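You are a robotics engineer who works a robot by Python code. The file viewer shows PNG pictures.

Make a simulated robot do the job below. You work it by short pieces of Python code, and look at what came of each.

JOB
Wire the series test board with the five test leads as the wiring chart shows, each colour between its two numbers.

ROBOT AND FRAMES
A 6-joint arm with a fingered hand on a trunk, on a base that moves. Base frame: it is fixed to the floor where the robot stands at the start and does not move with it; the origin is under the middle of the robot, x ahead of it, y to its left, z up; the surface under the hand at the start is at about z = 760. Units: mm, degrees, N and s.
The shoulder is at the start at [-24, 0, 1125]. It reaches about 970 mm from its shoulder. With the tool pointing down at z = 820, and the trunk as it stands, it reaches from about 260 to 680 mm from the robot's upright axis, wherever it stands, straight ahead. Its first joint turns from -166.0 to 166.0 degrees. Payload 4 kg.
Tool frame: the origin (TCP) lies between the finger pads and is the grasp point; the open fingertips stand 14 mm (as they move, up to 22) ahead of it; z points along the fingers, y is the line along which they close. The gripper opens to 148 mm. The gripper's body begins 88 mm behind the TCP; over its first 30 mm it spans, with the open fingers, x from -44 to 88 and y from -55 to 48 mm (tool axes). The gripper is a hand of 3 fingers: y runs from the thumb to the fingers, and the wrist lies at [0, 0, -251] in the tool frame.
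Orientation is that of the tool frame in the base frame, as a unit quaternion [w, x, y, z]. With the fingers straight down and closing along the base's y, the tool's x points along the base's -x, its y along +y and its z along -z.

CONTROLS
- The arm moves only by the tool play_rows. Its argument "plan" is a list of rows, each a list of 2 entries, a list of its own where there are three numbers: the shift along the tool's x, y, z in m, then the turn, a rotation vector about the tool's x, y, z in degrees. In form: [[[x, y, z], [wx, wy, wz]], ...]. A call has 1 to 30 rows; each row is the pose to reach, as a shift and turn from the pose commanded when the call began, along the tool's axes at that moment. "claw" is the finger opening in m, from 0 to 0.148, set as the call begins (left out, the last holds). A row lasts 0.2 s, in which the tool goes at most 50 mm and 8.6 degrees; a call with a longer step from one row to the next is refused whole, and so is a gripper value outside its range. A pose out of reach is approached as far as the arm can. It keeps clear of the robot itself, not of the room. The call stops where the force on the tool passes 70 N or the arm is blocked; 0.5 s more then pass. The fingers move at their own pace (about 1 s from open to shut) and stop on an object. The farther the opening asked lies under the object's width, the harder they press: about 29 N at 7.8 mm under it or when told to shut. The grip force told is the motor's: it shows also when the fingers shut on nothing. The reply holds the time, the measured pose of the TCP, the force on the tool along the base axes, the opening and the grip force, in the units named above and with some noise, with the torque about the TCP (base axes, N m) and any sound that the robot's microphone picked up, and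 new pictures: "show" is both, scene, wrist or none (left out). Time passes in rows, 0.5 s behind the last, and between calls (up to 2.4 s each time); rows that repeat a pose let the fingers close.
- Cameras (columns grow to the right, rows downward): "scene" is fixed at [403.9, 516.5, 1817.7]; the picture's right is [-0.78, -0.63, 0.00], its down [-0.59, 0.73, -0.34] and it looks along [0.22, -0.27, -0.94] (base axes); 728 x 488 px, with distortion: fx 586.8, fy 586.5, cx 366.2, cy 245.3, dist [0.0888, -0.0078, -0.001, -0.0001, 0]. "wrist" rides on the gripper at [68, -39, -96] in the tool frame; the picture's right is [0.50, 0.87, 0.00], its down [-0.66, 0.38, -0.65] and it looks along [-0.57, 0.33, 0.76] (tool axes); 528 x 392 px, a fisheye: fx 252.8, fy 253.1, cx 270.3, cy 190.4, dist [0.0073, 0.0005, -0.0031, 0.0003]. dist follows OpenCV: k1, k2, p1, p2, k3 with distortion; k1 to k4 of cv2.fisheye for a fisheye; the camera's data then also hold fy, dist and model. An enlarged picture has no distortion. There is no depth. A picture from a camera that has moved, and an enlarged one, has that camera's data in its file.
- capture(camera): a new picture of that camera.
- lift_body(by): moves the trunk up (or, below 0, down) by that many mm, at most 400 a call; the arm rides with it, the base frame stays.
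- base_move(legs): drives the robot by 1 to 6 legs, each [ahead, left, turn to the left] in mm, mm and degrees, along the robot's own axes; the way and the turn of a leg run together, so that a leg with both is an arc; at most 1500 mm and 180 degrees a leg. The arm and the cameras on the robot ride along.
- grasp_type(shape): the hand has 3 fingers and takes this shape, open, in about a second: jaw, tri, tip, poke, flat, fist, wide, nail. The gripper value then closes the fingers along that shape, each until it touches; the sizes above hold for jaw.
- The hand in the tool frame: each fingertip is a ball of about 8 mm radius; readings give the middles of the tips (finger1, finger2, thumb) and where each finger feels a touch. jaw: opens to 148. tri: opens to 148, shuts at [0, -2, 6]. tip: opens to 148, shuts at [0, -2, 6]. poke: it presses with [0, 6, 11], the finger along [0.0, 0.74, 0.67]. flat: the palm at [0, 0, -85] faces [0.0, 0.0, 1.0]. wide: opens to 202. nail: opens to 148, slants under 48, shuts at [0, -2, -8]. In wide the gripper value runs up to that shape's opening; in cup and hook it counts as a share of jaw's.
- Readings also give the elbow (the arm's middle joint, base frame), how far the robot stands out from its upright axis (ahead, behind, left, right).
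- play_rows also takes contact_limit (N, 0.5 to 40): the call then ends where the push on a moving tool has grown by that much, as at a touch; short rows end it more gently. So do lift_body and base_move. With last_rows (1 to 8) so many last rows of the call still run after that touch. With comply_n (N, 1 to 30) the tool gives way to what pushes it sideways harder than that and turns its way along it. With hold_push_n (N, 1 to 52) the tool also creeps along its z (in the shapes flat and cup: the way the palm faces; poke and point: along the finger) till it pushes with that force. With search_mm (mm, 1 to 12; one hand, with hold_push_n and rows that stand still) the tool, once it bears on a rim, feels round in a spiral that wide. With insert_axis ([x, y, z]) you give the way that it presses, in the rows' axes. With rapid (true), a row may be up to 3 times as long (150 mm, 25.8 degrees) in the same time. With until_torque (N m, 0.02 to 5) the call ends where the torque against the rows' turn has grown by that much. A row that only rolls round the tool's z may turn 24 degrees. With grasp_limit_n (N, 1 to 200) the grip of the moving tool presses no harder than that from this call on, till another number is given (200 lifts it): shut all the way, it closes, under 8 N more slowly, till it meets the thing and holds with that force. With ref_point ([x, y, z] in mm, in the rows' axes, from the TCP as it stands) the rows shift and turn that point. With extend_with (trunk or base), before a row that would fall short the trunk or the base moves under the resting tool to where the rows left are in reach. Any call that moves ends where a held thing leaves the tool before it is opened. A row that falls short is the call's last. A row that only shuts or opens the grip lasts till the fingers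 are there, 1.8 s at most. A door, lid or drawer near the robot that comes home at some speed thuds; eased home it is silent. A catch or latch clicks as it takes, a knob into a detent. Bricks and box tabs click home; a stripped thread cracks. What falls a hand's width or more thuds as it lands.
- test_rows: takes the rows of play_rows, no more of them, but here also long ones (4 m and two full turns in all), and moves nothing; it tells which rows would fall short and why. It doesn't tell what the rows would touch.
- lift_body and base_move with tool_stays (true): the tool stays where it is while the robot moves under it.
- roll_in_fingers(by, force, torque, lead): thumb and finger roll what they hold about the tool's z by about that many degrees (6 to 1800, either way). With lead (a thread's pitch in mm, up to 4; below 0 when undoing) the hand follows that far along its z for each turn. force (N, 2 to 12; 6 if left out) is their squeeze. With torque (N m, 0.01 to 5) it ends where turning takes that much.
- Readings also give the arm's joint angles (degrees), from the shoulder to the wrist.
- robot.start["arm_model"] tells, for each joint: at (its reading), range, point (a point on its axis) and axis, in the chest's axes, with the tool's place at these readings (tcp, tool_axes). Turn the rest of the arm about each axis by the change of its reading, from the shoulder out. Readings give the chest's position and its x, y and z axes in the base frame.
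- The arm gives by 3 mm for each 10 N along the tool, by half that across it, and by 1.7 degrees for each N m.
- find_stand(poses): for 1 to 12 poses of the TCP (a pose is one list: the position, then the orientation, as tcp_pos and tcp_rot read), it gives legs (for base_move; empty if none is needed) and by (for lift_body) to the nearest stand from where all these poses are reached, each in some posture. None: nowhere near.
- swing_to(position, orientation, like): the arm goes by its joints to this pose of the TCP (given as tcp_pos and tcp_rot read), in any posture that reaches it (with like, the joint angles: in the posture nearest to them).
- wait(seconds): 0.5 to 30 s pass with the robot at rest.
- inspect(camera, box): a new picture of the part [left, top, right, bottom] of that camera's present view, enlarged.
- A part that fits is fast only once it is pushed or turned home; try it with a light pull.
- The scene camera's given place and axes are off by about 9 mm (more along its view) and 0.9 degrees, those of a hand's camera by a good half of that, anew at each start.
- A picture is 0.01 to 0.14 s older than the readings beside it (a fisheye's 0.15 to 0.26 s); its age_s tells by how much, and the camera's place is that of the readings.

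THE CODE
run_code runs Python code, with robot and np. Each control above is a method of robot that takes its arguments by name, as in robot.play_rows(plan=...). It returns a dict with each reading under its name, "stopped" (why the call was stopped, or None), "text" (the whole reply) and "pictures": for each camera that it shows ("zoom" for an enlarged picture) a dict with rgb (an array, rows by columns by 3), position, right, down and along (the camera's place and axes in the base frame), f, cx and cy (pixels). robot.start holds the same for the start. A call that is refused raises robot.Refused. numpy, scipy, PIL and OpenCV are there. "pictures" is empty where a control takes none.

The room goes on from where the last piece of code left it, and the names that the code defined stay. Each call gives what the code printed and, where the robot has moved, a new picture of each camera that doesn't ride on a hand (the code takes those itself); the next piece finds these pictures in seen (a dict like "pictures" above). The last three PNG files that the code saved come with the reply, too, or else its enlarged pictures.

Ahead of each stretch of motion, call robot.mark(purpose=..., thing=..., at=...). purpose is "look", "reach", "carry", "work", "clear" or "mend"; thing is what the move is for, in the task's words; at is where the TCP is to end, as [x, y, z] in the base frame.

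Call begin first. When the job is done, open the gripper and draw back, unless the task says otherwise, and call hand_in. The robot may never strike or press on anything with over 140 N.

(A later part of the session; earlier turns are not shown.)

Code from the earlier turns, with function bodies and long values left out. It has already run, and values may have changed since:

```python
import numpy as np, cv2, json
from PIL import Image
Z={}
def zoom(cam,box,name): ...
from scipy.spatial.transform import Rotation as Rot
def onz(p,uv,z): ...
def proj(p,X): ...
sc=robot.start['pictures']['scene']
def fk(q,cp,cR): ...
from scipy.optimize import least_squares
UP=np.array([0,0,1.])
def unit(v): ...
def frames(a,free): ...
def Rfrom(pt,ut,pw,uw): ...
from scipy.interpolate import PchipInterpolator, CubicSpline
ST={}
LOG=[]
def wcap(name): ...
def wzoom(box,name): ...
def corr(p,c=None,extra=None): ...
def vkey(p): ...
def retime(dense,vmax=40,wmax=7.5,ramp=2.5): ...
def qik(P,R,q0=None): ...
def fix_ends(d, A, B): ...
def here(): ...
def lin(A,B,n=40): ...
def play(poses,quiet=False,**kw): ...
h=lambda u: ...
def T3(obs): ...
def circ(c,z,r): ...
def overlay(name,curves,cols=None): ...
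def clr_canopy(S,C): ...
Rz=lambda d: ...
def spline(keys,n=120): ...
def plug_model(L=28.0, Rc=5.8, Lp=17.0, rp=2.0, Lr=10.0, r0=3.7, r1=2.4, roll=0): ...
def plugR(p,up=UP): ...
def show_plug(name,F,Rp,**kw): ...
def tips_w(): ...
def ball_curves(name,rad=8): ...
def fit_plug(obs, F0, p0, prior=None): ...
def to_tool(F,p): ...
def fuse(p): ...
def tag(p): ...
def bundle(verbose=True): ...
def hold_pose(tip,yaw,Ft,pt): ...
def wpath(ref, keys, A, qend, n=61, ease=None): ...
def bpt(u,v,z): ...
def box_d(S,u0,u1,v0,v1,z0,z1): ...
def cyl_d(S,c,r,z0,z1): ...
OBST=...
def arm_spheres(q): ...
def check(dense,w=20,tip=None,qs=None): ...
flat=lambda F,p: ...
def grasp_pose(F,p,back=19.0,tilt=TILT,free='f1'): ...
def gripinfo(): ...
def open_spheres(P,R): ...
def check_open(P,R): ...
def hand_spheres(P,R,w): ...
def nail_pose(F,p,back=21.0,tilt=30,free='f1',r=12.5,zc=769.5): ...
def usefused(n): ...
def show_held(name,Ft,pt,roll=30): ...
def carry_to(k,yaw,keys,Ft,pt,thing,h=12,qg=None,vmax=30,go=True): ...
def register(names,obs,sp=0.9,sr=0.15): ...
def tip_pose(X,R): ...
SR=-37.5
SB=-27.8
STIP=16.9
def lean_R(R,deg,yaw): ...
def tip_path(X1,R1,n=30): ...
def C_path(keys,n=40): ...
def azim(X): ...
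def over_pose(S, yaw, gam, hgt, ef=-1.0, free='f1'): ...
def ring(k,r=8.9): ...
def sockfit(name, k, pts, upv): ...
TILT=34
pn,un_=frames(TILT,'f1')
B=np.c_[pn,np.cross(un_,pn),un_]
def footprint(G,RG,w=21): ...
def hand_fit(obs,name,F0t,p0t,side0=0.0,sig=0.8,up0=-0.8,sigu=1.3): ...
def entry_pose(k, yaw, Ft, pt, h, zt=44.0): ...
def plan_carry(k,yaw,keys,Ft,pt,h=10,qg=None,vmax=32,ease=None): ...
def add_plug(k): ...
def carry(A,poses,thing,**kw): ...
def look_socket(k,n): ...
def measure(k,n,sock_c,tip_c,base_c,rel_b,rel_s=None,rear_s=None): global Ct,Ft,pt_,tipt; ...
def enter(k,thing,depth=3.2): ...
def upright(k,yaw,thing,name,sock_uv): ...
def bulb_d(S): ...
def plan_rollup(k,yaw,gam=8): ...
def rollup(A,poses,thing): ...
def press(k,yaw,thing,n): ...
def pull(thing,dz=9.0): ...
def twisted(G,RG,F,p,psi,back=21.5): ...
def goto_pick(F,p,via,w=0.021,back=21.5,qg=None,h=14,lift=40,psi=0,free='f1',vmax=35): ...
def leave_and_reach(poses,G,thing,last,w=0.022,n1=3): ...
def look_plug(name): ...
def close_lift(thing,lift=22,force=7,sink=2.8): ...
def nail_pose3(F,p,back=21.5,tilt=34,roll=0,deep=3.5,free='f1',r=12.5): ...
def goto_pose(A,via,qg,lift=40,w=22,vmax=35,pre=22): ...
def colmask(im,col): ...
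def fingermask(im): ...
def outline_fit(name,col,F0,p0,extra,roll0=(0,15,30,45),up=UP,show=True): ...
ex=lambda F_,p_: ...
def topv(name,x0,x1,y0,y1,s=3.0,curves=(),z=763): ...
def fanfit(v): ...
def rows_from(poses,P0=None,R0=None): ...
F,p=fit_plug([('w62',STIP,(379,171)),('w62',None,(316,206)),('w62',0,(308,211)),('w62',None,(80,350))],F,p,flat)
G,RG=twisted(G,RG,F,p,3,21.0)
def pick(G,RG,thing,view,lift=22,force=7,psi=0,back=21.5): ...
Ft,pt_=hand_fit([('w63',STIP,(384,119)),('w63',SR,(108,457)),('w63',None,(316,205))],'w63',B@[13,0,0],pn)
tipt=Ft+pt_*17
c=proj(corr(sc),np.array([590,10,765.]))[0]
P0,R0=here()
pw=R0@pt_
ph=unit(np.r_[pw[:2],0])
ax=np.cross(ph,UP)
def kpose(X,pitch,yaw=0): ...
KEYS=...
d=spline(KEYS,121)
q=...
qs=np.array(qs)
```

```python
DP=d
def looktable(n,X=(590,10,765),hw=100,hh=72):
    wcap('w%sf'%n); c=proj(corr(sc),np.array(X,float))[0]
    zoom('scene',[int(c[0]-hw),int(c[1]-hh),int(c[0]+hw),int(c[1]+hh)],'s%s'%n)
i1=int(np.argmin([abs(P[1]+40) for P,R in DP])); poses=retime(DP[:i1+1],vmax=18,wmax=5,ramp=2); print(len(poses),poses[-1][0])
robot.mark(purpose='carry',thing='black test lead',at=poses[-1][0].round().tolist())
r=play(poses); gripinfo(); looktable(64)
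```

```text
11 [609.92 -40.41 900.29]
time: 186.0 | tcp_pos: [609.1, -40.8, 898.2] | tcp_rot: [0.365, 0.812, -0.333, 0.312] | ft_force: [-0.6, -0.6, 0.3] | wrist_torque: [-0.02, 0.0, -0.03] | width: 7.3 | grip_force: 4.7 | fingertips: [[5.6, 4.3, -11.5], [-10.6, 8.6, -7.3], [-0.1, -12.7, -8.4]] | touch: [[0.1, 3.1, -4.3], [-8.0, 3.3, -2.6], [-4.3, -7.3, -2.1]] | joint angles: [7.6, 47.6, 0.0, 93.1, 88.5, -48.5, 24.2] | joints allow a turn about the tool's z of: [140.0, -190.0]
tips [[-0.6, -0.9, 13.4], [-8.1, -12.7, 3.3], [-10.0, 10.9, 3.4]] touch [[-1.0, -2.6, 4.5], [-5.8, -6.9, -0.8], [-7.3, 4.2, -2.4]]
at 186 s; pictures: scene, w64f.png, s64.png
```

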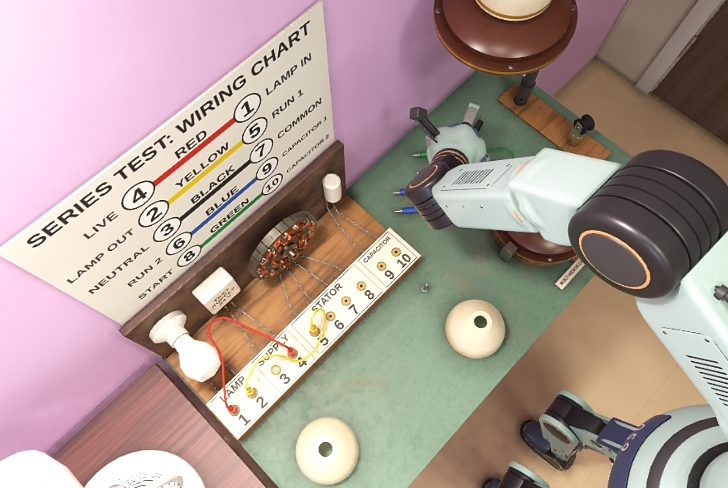

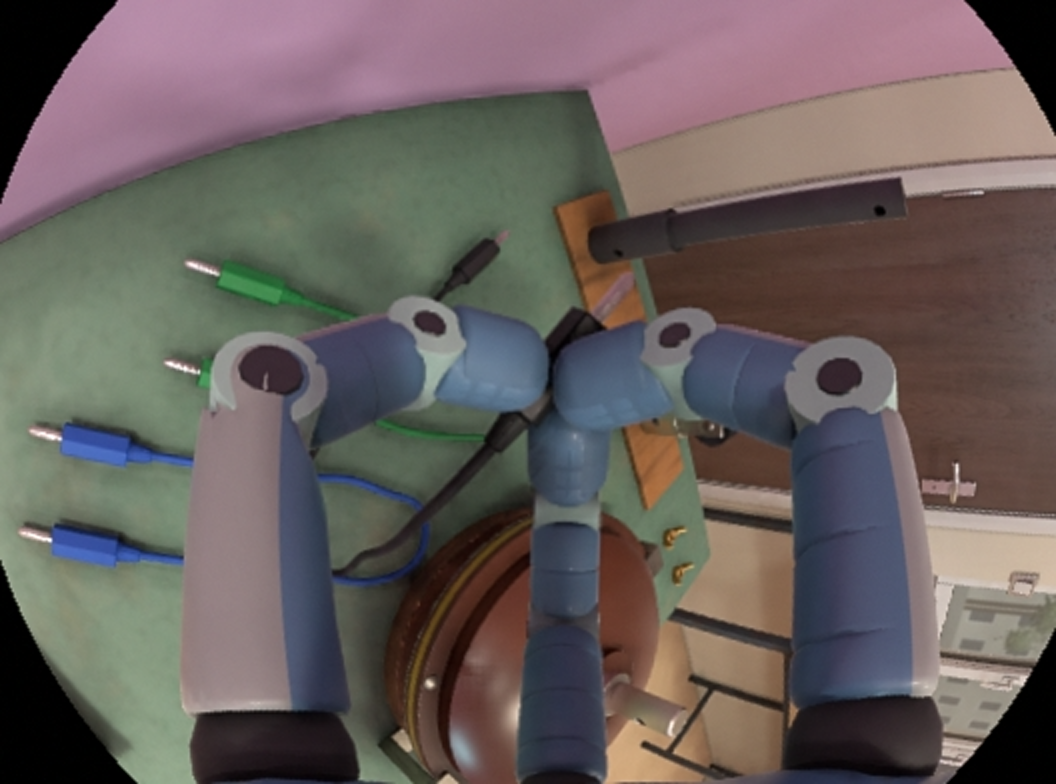

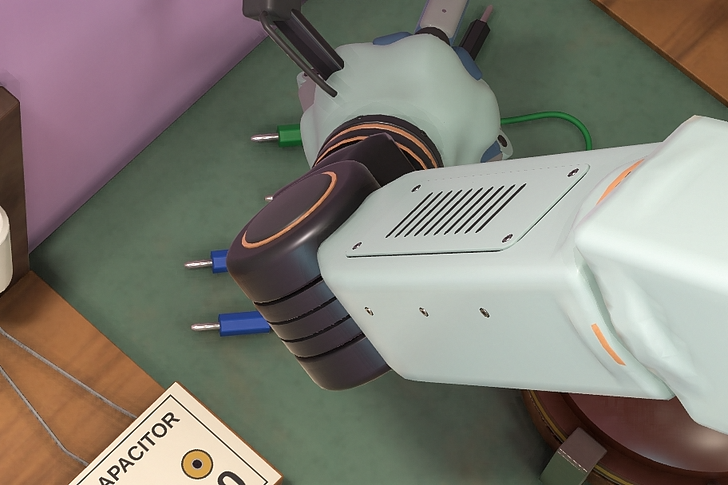

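```python
i2=int(np.argmin([abs(P[1]-85) for P,R in DP])); poses=retime([here()]+DP[i1+2:i2+1],vmax=16,wmax=5,ramp=2); print(len(poses),poses[-1][0])
robot.mark(purpose='carry',thing='black test lead',at=poses[-1][0].round().tolist())
r=play(poses); gripinfo(); looktable(65); wzoom([20,90,260,330],'w65')
```

```text
11 [627.34  85.76 953.85]
time: 188.7 | tcp_pos: [627.8, 86.2, 955.9] | tcp_rot: [0.406, 0.776, -0.323, 0.358] | ft_force: [-0.5, -0.3, 0.3] | wrist_torque: [-0.02, -0.03, 0.0] | width: 7.1 | grip_force: 5.2 | fingertips: [[5.6, 4.3, -11.5], [-10.6, 8.6, -7.3], [-0.1, -12.7, -8.4]] | touch: [[0.4, 1.5, -4.2], [-8.1, 1.8, -1.2], [-3.8, -8.2, -2.2]] | joint angles: [-7.2, 45.6, 0.0, 91.7, 94.9, -64.4, 25.3] | joints allow a turn about the tool's z of: [140.0, -190.0]
tips [[-0.6, -0.9, 13.4], [-8.1, -12.7, 3.3], [-10.0, 10.9, 3.4]] touch [[-1.4, -1.1, 4.1], [-5.7, -5.6, -2.4], [-7.4, 5.2, -2.3]]
at 189 s; pictures: scene, w65f.png, s65.png, w65.png
```

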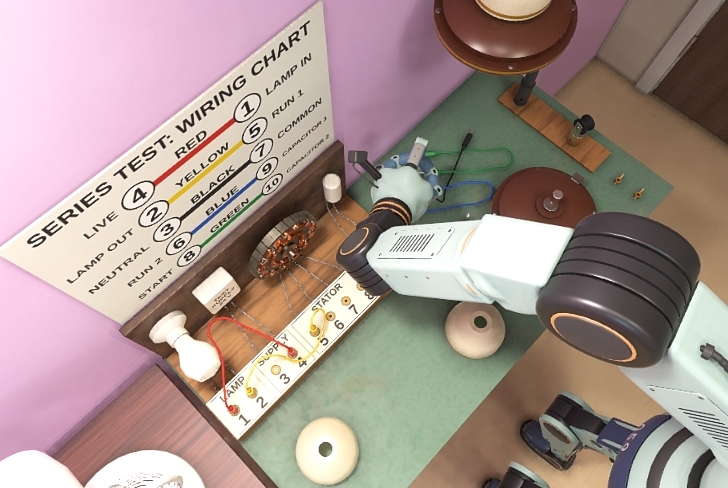

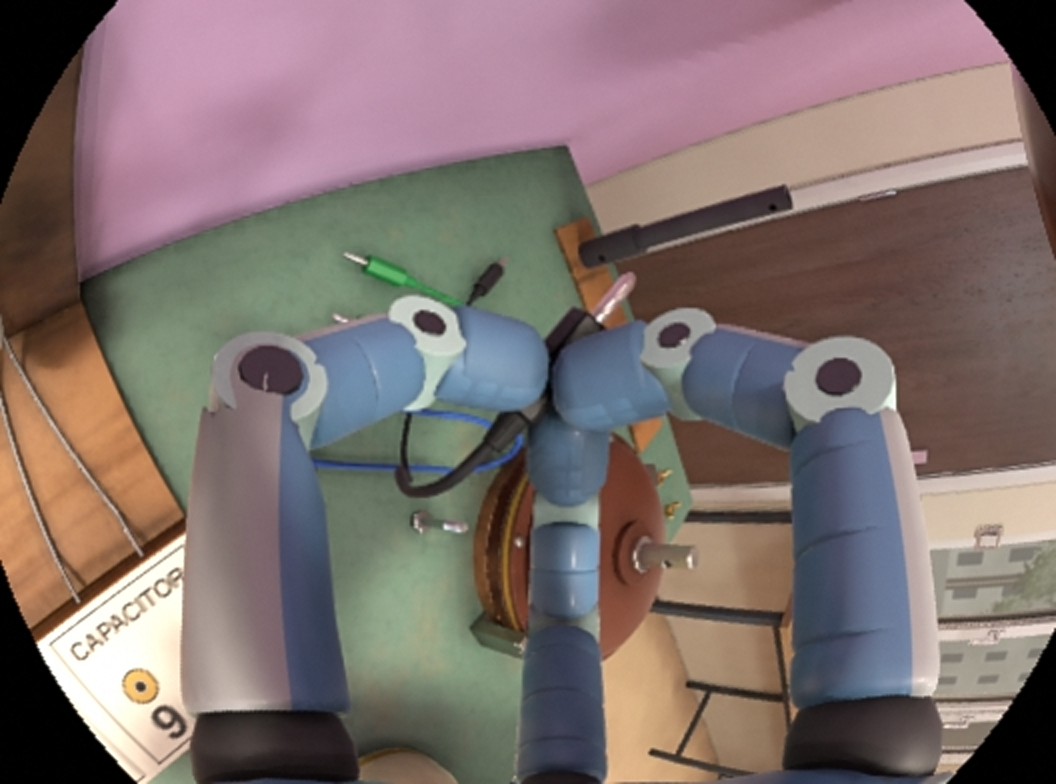

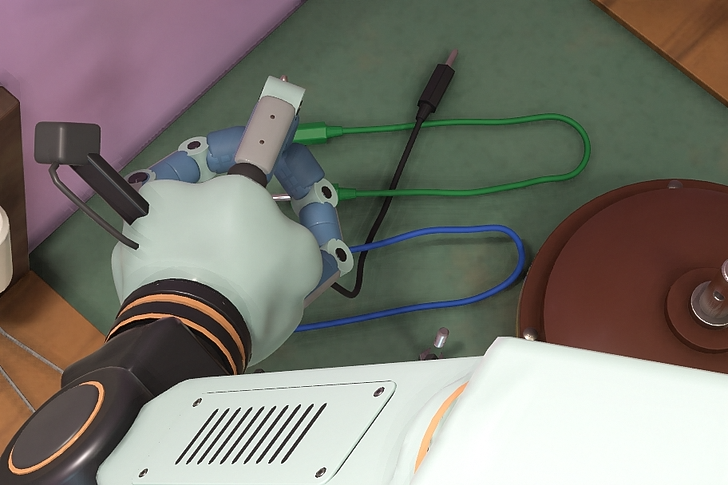

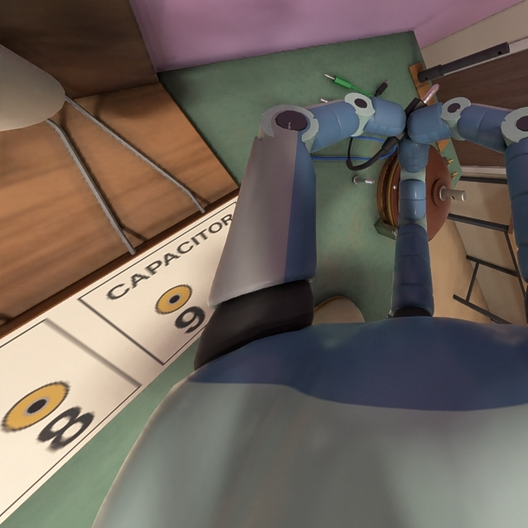

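```python
i3=int(np.argmin([abs(P[1]-150) for P,R in DP])); poses=retime([here()]+DP[i2+2:i3+1],vmax=14,wmax=5,ramp=2); print(len(poses),poses[-1][0])
robot.mark(purpose='carry',thing='black test lead',at=poses[-1][0].round().tolist())
r=play(poses); gripinfo(); looktable(66,(590,-10,765),80,58)
```

```text
8 [630.   151.03 988.65]
time: 191.0 | tcp_pos: [628.9, 150.0, 988.4] | tcp_rot: [0.419, 0.765, -0.321, 0.37] | ft_force: [-0.3, -0.3, -0.6] | wrist_torque: [-0.01, 0.02, 0.02] | width: 7.1 | grip_force: 4.8 | fingertips: [[5.6, 4.3, -11.5], [-10.6, 8.6, -7.3], [-0.1, -12.7, -8.4]] | touch: [[0.2, 2.3, -4.2], [-7.8, 2.7, -0.5], [-5.0, -7.5, -1.4]] | joint angles: [-14.1, 44.6, 0.0, 88.7, 99.9, -71.6, 22.3] | joints allow a turn about the tool's z of: [150.0, -190.0]
tips [[-0.6, -0.9, 13.4], [-8.1, -12.7, 3.3], [-10.0, 10.9, 3.4]] touch [[-1.3, -1.9, 4.2], [-4.8, -6.2, -2.6], [-7.5, 4.0, -3.4]]
at 191 s; pictures: scene, w66f.png, s66.png
```

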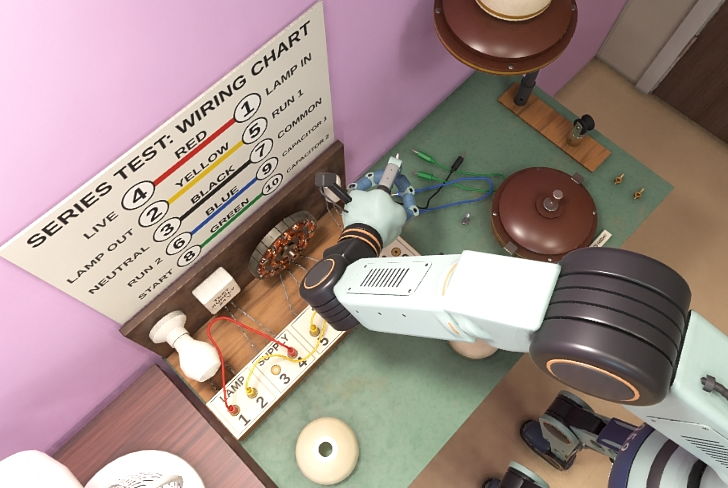

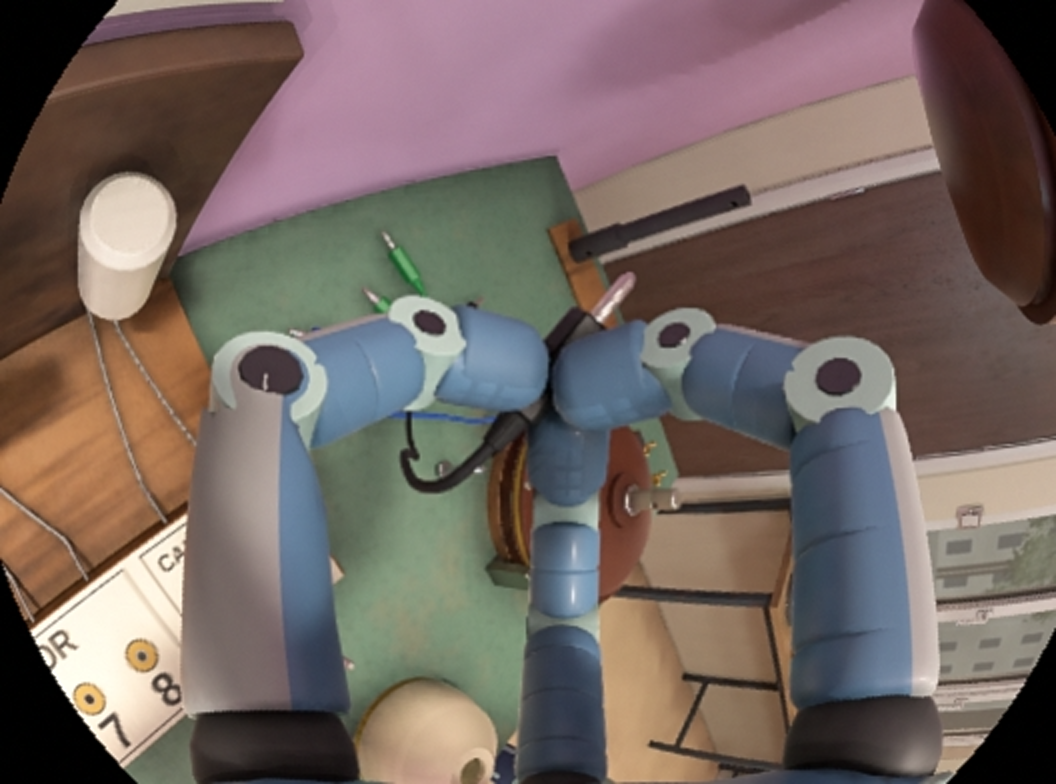

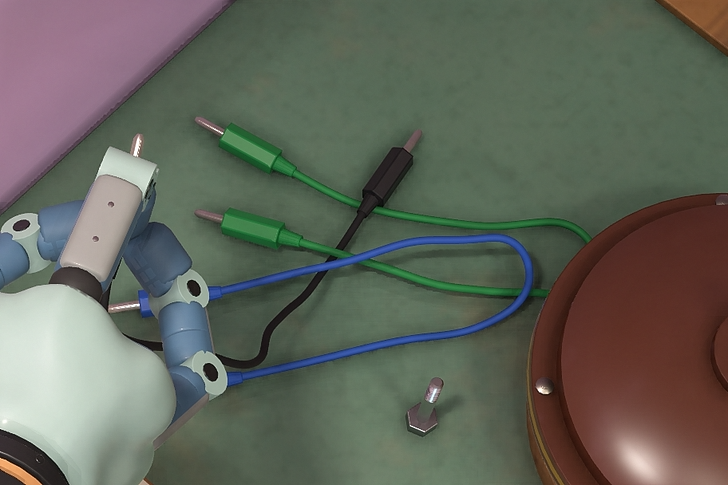

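```python
c=proj(corr(sc),np.array([590,-10,770.]))[0]
zoom('scene',[int(c[0]-30),int(c[1]-22),int(c[0]+30),int(c[1]+18)],'s66z')
im=topv('s66',470,720,-130,130,3.2); Image.fromarray(im).save('fit.png')
wzoom([160,100,290,260],'w66')
```

```text
at 191 s; pictures: s66z.png, fit.png, w66.png
```

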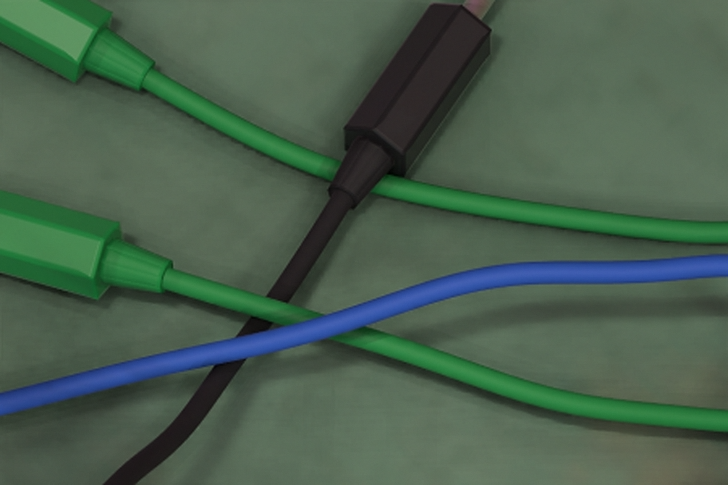

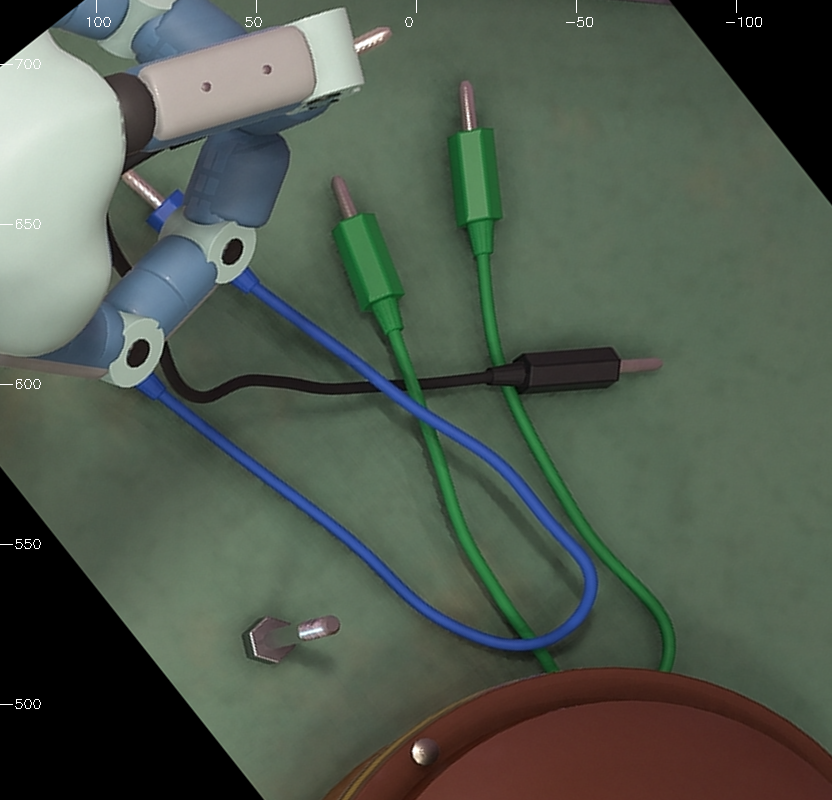

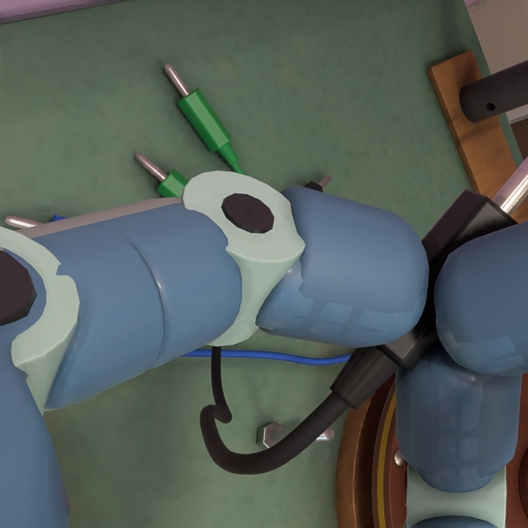

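```python
R1=ST['R']
d=spline([here(),(np.array([624,125,1020.]),R1),(np.array([614,82,1056.]),R1)],41); q=ST['q'].copy(); qs=[]
for P,R in d: q,e=qik(P,R,q); qs.append(q)
check(d,6,tip=tipt,qs=qs); poses=retime(d,vmax=16,ramp=2)
robot.mark(purpose='carry',thing='black test lead',at=poses[-1][0].round().tolist())
r=play(poses); gripinfo(); looktable(67,(590,-10,765),80,58); wzoom([160,100,290,260],'w67')
```

```text
clear: {}
time: 193.1 | tcp_pos: [615.5, 82.0, 1056.7] | tcp_rot: [0.419, 0.765, -0.321, 0.37] | ft_force: [-0.2, 1.0, -1.1] | wrist_torque: [-0.04, -0.03, 0.01] | width: 7.1 | grip_force: 5.4 | fingertips: [[5.6, 4.3, -11.5], [-10.6, 8.6, -7.3], [-0.1, -12.7, -8.4]] | touch: [[2.2, 2.6, -4.4], [-8.3, 2.3, -1.2], [-4.8, -7.9, -2.4]] | joint angles: [-7.6, 34.3, 0.0, 95.5, 97.1, -67.3, 17.8] | joints allow a turn about the tool's z of: [150.0, -190.0]
tips [[-0.6, -0.9, 13.4], [-8.1, -12.7, 3.3], [-10.0, 10.9, 3.4]] touch [[0.2, -1.2, 5.4], [-5.7, -6.1, -2.4], [-8.1, 4.4, -2.5]]
at 193 s; pictures: scene, w67f.png, s67.png, w67.png
```

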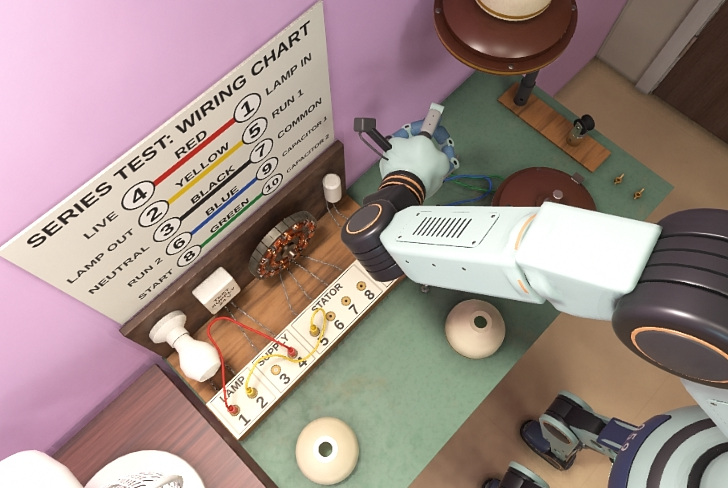

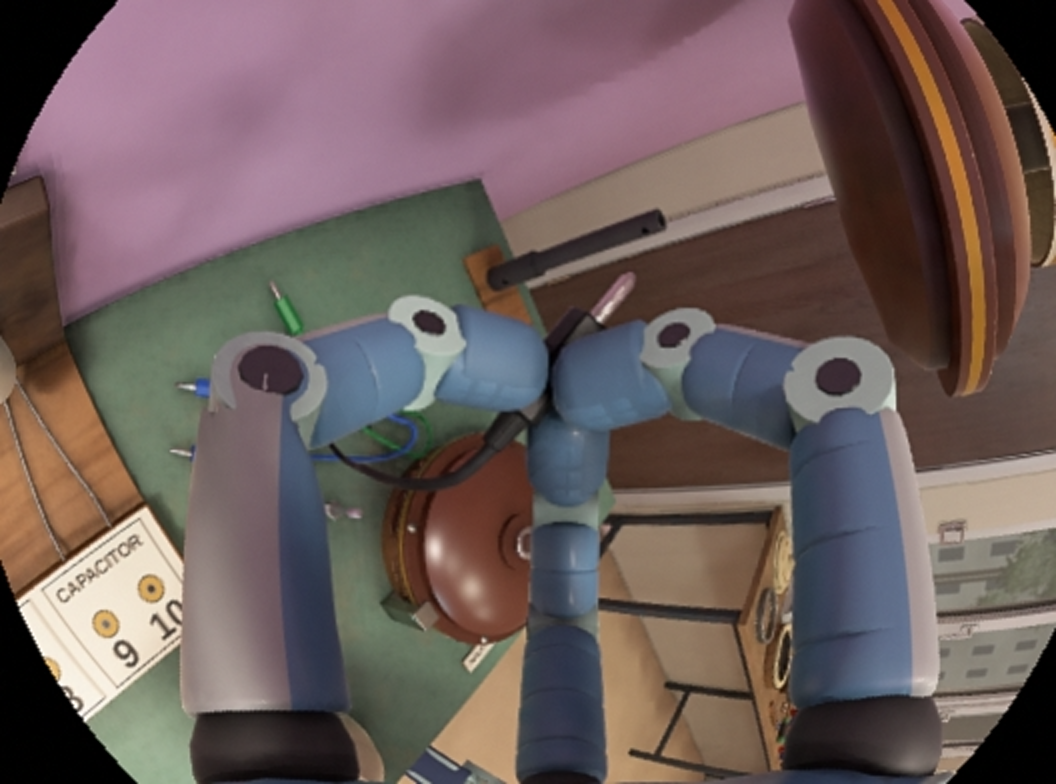

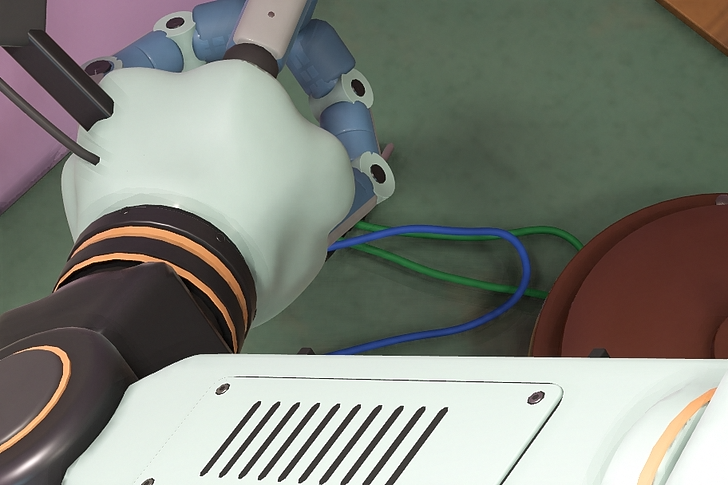

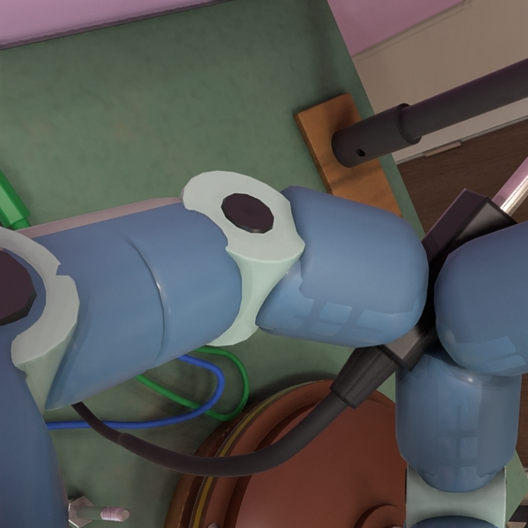

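```python
d=spline([here(),(np.array([632,140,1072.]),R1)],41); q=ST['q'].copy(); qs=[]
for P,R in d: q,e=qik(P,R,q); qs.append(q)
check(d,6,tip=tipt,qs=qs); poses=retime(d,vmax=13,ramp=2)
robot.mark(purpose='carry',thing='black test lead',at=poses[-1][0].round().tolist())
r=play(poses); gripinfo(); looktable(68,(590,0,765),80,58); wzoom([100,130,260,290],'w68')
```

```text
clear: {}
time: 195.1 | tcp_pos: [630.6, 140.1, 1071.6] | tcp_rot: [0.419, 0.765, -0.321, 0.37] | ft_force: [-0.2, -0.3, -0.5] | wrist_torque: [-0.03, -0.01, 0.02] | width: 7.1 | grip_force: 4.8 | fingertips: [[5.6, 4.3, -11.5], [-10.6, 8.6, -7.3], [-0.1, -12.7, -8.4]] | touch: [[0.4, 2.8, -3.2], [-7.9, 2.2, -0.4], [-4.0, -7.5, -2.2]] | joint angles: [-13.4, 36.3, 0.0, 88.5, 102.1, -72.7, 13.4] | joints allow a turn about the tool's z of: [150.0, -180.0]
tips [[-0.6, -0.9, 13.4], [-8.1, -12.7, 3.3], [-10.0, 10.9, 3.4]] touch [[-0.3, -2.2, 3.6], [-5.0, -5.9, -2.9], [-7.2, 4.5, -2.2]]
at 195 s; pictures: scene, w68f.png, s68.png, w68.png
```

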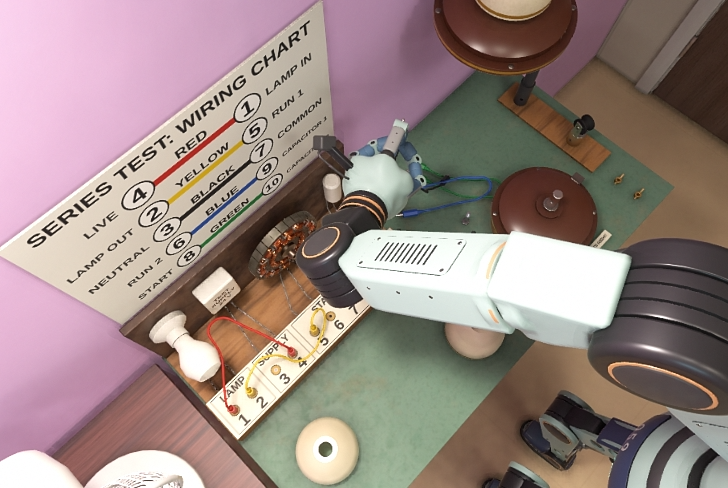

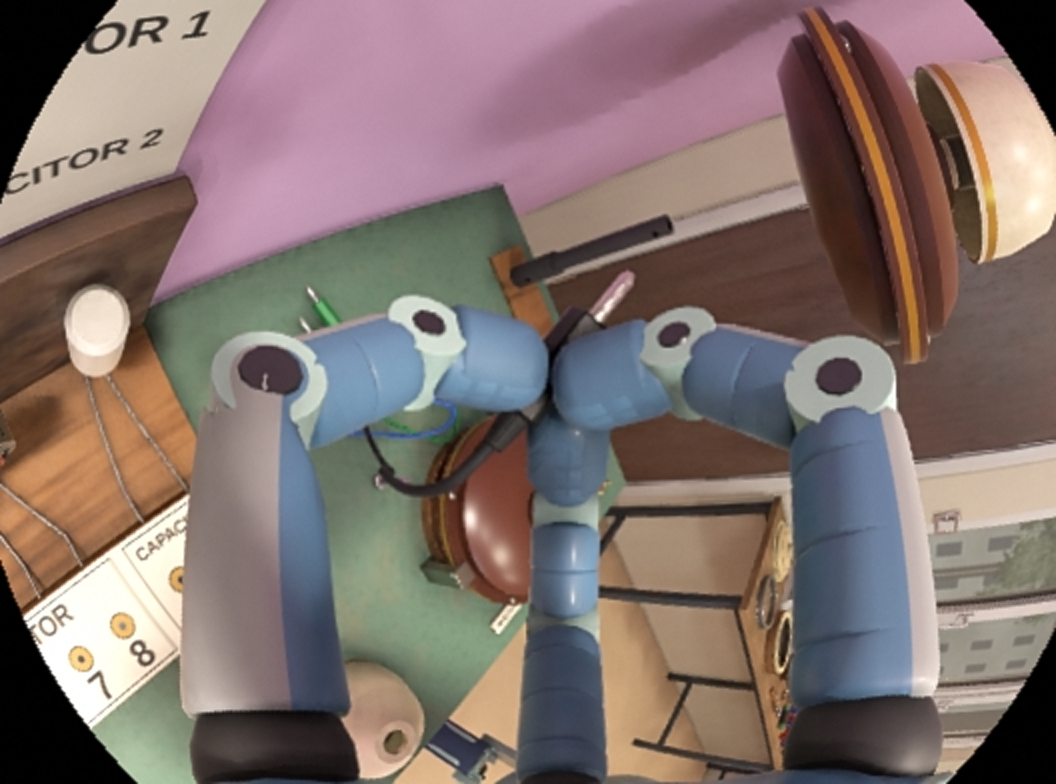

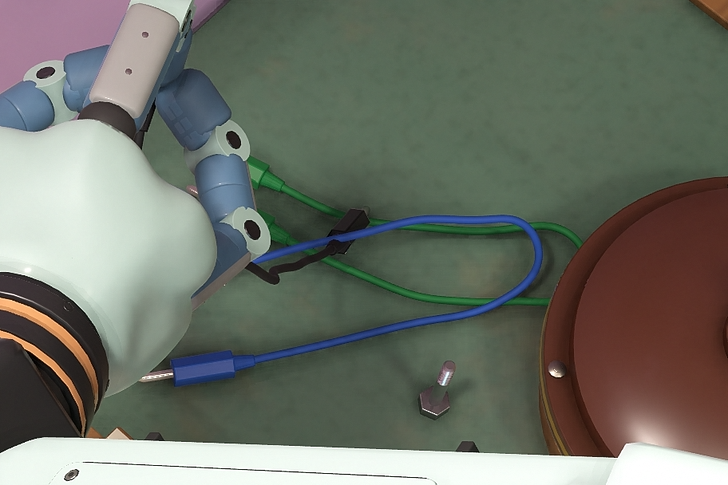

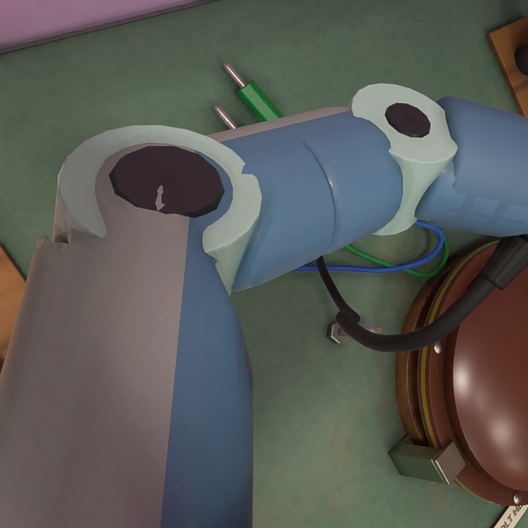

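```python
X=onz(corr(Z['s68']),(345,235),780); c=proj(corr(sc),X)[0]; print(X)
zoom('scene',[int(c[0]-24),int(c[1]-16),int(c[0]+24),int(c[1]+16)],'s68z')
```

```text
[598.05  10.33 780.  ]
at 195 s; pictures: s68z.png
```

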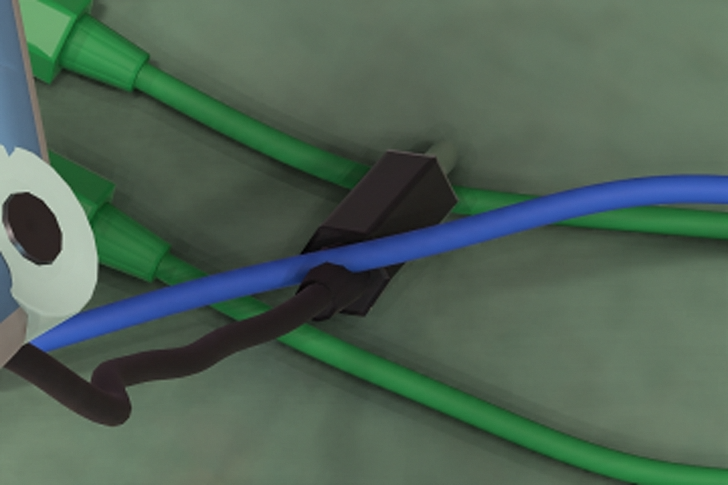

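```python
for zt in (762,775,790):
    T0=onz(corr(Z['s68z']),(455,142),zt)
    F1,p1=fit_plug([('s68z',STIP,(455,142)),('s68z',SB,(341,273)),('s68z',SR,(318,297))],T0+np.array([0,8,14.]),unit(np.array([0,-.5,-.85])),lambda F,p:[((F+p*17)[2]-zt)/0.5])
    print(zt,'tip',(F1+p1*17).round(0),'rear',(F1+p1*SB).round(0),'p',p1)
print('k2 relief',ST['P']+ST['R']@(Ft+pt_*SR))
print('green1',onz(corr(Z['s68z']),(410,195),762),'green2',onz(corr(Z['s68z']),(270,325),762))
im=topv('s68',470,720,-130,130,3.2); Image.fromarray(im).save('fit.png')
Image.fromarray(cv2.resize(np.clip(Z['s68z']['rgb'][90:340,250:520].astype(float)*2.0,0,255).astype(np.uint8),None,fx=3,fy=3,interpolation=cv2.INTER_CUBIC)).save('z.png')
```

```text
res [-0.1  0.2  0.5 -1.1 -0.4  0.9 -0.2] sd [0.26 0.38 0.52] [0.5  0.62]
762 tip [601. -18. 762.] rear [597.  19. 788.] p [ 0.1  -0.82 -0.57]
res [-0.1  0.2  0.5 -1.1 -0.4  0.9 -0.2] sd [0.25 0.38 0.52] [0.49 0.61]
775 tip [599. -11. 775.] rear [595.  25. 801.] p [ 0.1  -0.81 -0.57]
res [-0.1  0.2  0.5 -1.1 -0.4  0.9 -0.2] sd [0.25 0.38 0.52] [0.48 0.59]
790 tip [596.  -4. 790.] rear [592.  32. 816.] p [ 0.1  -0.81 -0.58]
k2 relief [ 624.23  158.06 1059.49]
green1 [601.61  -8.01 762.  ] green2 [604.88  18.54 762.  ]
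at 195 s; pictures: fit.png, z.png
```

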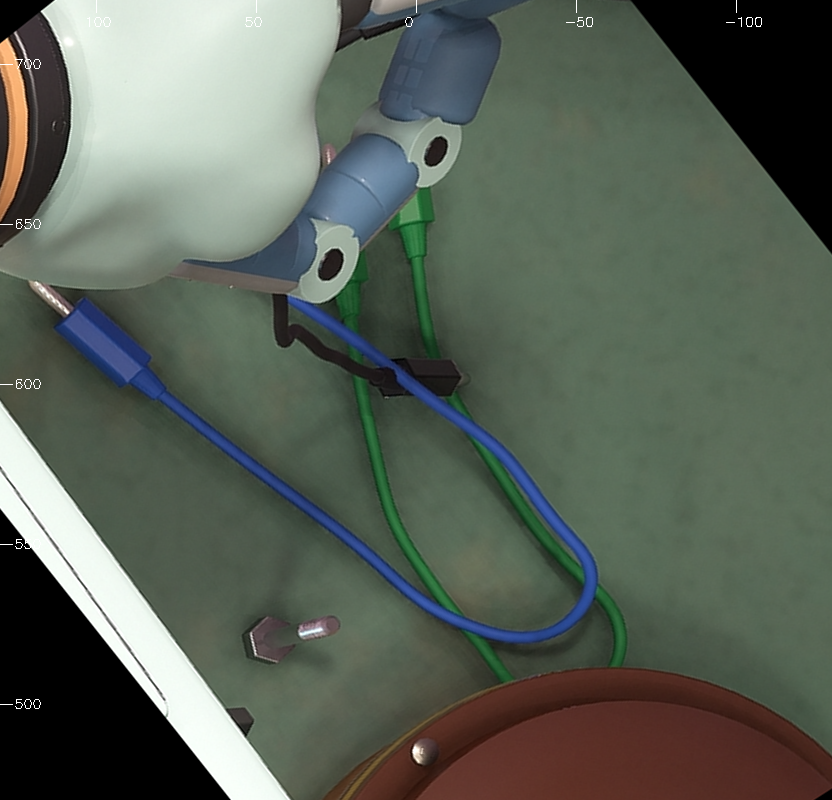

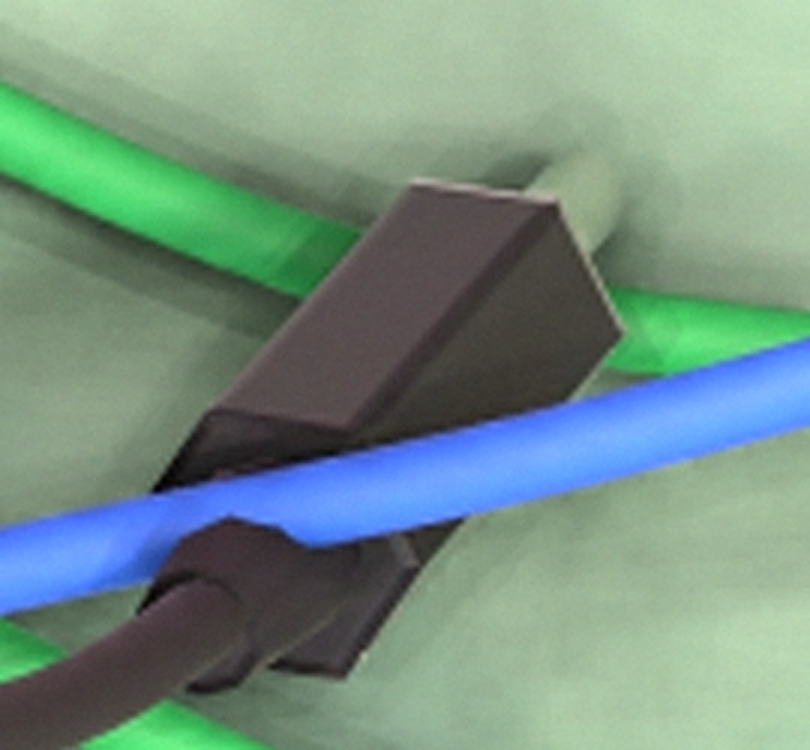

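```python
d=spline([here(),(np.array([632,148,1030.]),R1)],41); poses=retime(d,vmax=14,ramp=2)
robot.mark(purpose='mend',thing='black test lead',at=poses[-1][0].round().tolist())
r=play(poses); gripinfo(); looktable(69,(590,0,765),80,58)
zoom('scene',[int(c[0]-26),int(c[1]-14),int(c[0]+22),int(c[1]+18)],'s69z')
```

```text
time: 196.6 | tcp_pos: [632.0, 148.2, 1029.0] | tcp_rot: [0.42, 0.765, -0.322, 0.368] | ft_force: [0.1, 0.5, -0.5] | wrist_torque: [-0.02, 0.03, 0.01] | width: 7.2 | grip_force: 5.4 | fingertips: [[5.6, 4.3, -11.5], [-10.6, 8.6, -7.3], [-0.1, -12.7, -8.4]] | touch: [[-0.3, 2.3, -4.0], [-8.3, 1.8, -1.5], [-4.1, -8.1, -2.5]] | joint angles: [-14.0, 40.6, 0.0, 88.4, 101.1, -72.4, 17.8] | joints allow a turn about the tool's z of: [150.0, -190.0]
tips [[-0.6, -0.9, 13.4], [-8.1, -12.7, 3.3], [-10.0, 10.9, 3.4]] touch [[-1.5, -2.1, 3.8], [-6.1, -5.7, -2.3], [-7.7, 5.0, -2.2]]
at 197 s; pictures: scene, w69f.png, s69.png, s69z.png
```

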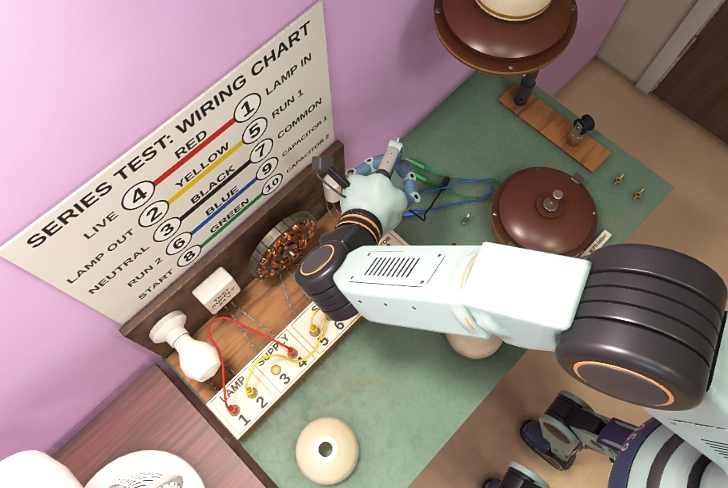

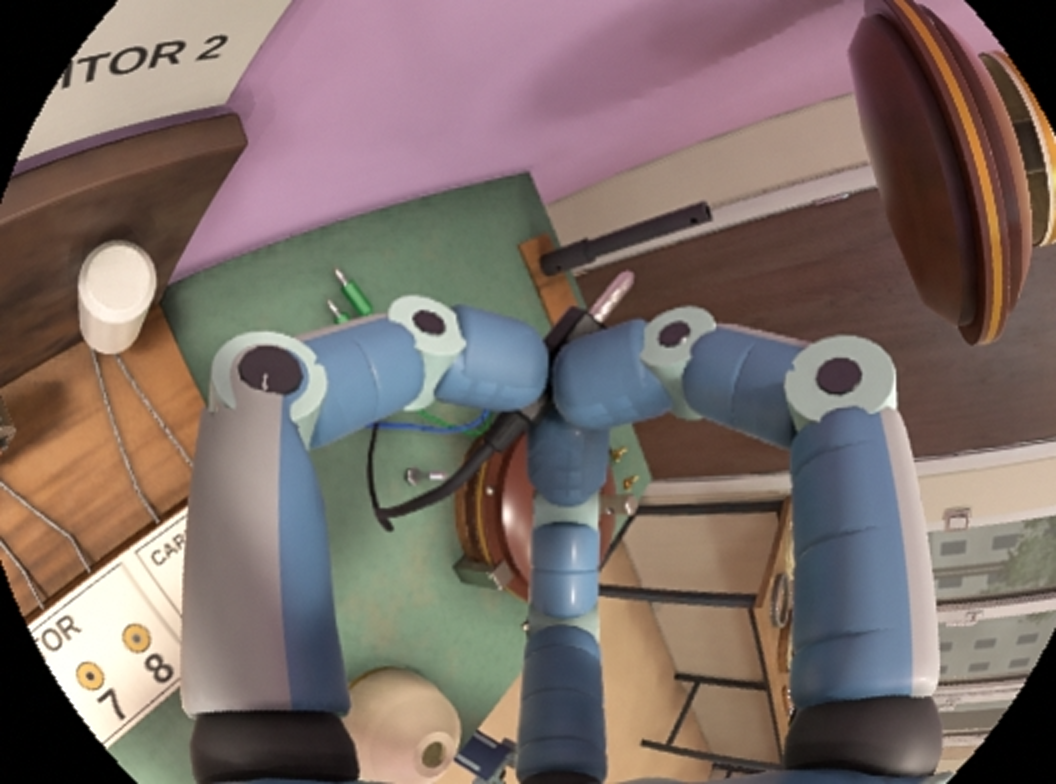

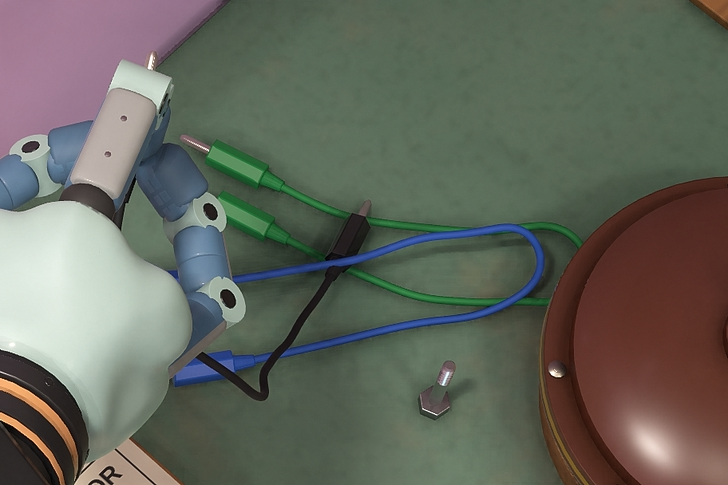

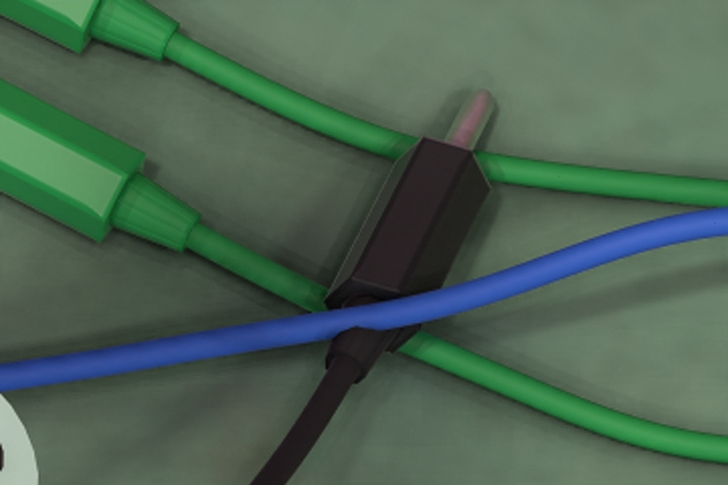

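```python
TIPK=np.array([601,-18,762.]); LAM=22
relt=Ft+pt_*SR
def dirv(az,el): a,e=np.radians([az,el]); return np.array([np.cos(a)*np.cos(e),np.sin(a)*np.cos(e),np.sin(e)])
def Rh(az,pitch):
    pt,ut=frames(TILT,'f1'); return Rfrom(pt,ut,dirv(az,pitch),dirv(az,pitch+90))
def relief_at(R,az,el,L0,tip=None):
    tip=TIPK if tip is None else tip
    t=dirv(az,el); c_=-R@pt_; th=np.arccos(np.clip(-c_@t,-1,1)); n=unit(c_-(c_@t)*t)
    return tip+t*(L0-2*LAM*(1-np.cos(th/2)))-2*LAM*np.sin(th/2)*n
for nm in ('w68f','w69f'):
    P_,R_=Z[nm]['P'],Z[nm]['R']; s=least_squares(lambda x:relief_at(R_,*x)-(P_+R_@relt),[80,55,340]); print(nm,s.x.round(1))
X69=s.x
def cordpath(keys,n=101):
    # keys: (t, wrist joints, (az,el,L0))
    ts=[k[0] for k in keys]; fq=PchipInterpolator(ts,np.array([k[1] for k in keys],float)); fx=PchipInterpolator(ts,np.array([k[2] for k in keys],float))
    q=ST['q'].copy(); out=[]; qs=[]
    for t in np.linspace(ts[0],ts[-1],n):
        q[4:]=fq(t)
        def res(x):
            qq=q.copy(); qq[[0,1,3]]=x; P,R,_=fk(qq,ST['cp'],ST['cR']); return P+R@relt-relief_at(R,*fx(t))
        q[[0,1,3]]=least_squares(res,q[[0,1,3]],method='lm').x; out.append(fk(q,ST['cp'],ST['cR'])[:2]); qs.append(q.copy())
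    return fix_ends(out,here(),out[-1]),np.array(qs)
OBST['wall']=lambda S:box_d(S,-900,900,165,400,700,2400)
for az,pi,x,qg in [(35,-3,(88,57,338),[-10,30,0,90,60,30,-50]),(85,-34,(86,60,340),[-10,30,0,70,0,70,-50]),(140,-66,(78,66,345),[-10,30,0,90,-40,30,-90]),(140,-66,(55,80,357),[-10,30,0,90,-40,30,-90]),(140,-66,(15,72,345),[-10,30,0,90,-40,30,-90])]:
    R_=Rh(az,pi); P_=relief_at(R_,*x)-R_@relt; q,e=qik(P_,R_,np.array(qg,float)); print(az,pi,P_.round(0),q.round(0),round(e,2),end=' '); check([(P_,R_)]*2,6,tip=tipt,qs=[q,q])
```

```text
w68f [ 86.4  54.2 358.6]
w69f [ 86.5  48.4 328.4]
35 -3 [ 645.  189. 1027.] [ 13.  27.   0.  91.  40.  39. -16.] 0.0 clear: {}
85 -34 [ 611.  191. 1014.] [  4.  34.   0.  74.   1.  65. -29.] 0.0 clear: {}
140 -66 [ 600.  146. 1015.] [  0.  21.   0. 104. -45.  29. -44.] 0.0 clear: {}
140 -66 [ 596.   64. 1056.] [ 10.  18.   0. 101. -31.  28. -65.] 0.0 clear: {}
140 -66 [ 674.   53. 1032.] [ 10.  31.   0.  84. -27.  33. -69.] 0.0 clear: {'wall': (16.8, 0.0), 'fan': (16.4, 0.0)}
at 197 s; pictures: none, as the robot has not moved
```

```python
q0=ST['q'][4:]
keys=[(0,q0,X69),(0.27,(88,-28,15),(86,52,334)),(0.42,(70,5,2),(86,55,338)),(0.6,(36,40,-16),(86,58,340)),(0.8,(-5,50,-29),(84,61,342)),(1,(-42,30,-50),(78,66,346))]
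d,qs=cordpath(keys)
for i in range(0,101,8):
    P_,R_=d[i]; pw=R_@pt_; print(i,P_.round(0),qs[i].round(0),'az',np.degrees(np.arctan2(pw[1],pw[0])).round(0),'g',(R_.T@-UP@B).round(2))
check(d,6,tip=tipt,qs=qs); poses=retime(d,vmax=25,wmax=7.5,ramp=2); print(len(poses)); 
print(robot.test_rows(plan=rows_from(poses[1::2]))['text'])
```

```text
0 [ 632.  148. 1029.] [-14.  41.   0.  89. 101. -72.  18.] az -68.0 g [-0.56 -0.07 -0.83]
8 [ 638.  145. 1029.] [-12.  35.   0.  94.  99. -61.  18.] az -63.0 g [-0.46 -0.11 -0.88]
16 [ 646.  143. 1030.] [ -9.  30.   0. 100.  95. -48.  17.] az -55.0 g [-0.37 -0.15 -0.92]
24 [ 654.  143. 1031.] [ -4.  26.   0. 104.  90. -34.  16.] az -46.0 g [-0.28 -0.2  -0.94]
32 [ 661.  146. 1032.] [  1.  23.   0. 106.  83. -18.  12.] az -33.0 g [-0.2  -0.24 -0.95]
40 [ 666.  156. 1034.] [  7.  22.   0. 106.  73.   1.   4.] az -13.0 g [-0.16 -0.2  -0.97]
48 [ 664.  169. 1034.] [ 11.  24.   0. 101.  60.  19.  -4.] az 9.0 g [-0.11 -0.13 -0.99]
56 [ 655.  183. 1032.] [ 13.  26.   0.  93.  44.  35. -12.] az 34.0 g [ 0.   -0.02 -1.  ]
64 [ 643.  190. 1028.] [ 11.  28.   0.  87.  28.  43. -19.] az 54.0 g [ 0.17  0.11 -0.98]
72 [ 631.  191. 1021.] [  7.  29.   0.  83.  11.  48. -24.] az 71.0 g [ 0.4   0.18 -0.9 ]
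80 [ 619.  186. 1015.] [  3.  29.   0.  84.  -5.  50. -29.] az 90.0 g [ 0.61  0.17 -0.77]
88 [ 608.  174. 1013.] [ -0.  27.   0.  89. -20.  46. -36.] az 113.0 g [ 0.78  0.1  -0.62]
96 [ 599.  155. 1015.] [ -1.  23.   0.  99. -35.  37. -45.] az 145.0 g [ 0.88  0.01 -0.48]
clear: {'panel': (27.0, 0.42)}
35
every row is in reach
fingertips at the last pose, as now bent (base frame): [[588.0, 153.0, 1023.0], [605.0, 155.0, 1025.0], [591.0, 136.0, 1028.0]]
at 197 s; pictures: scene
```

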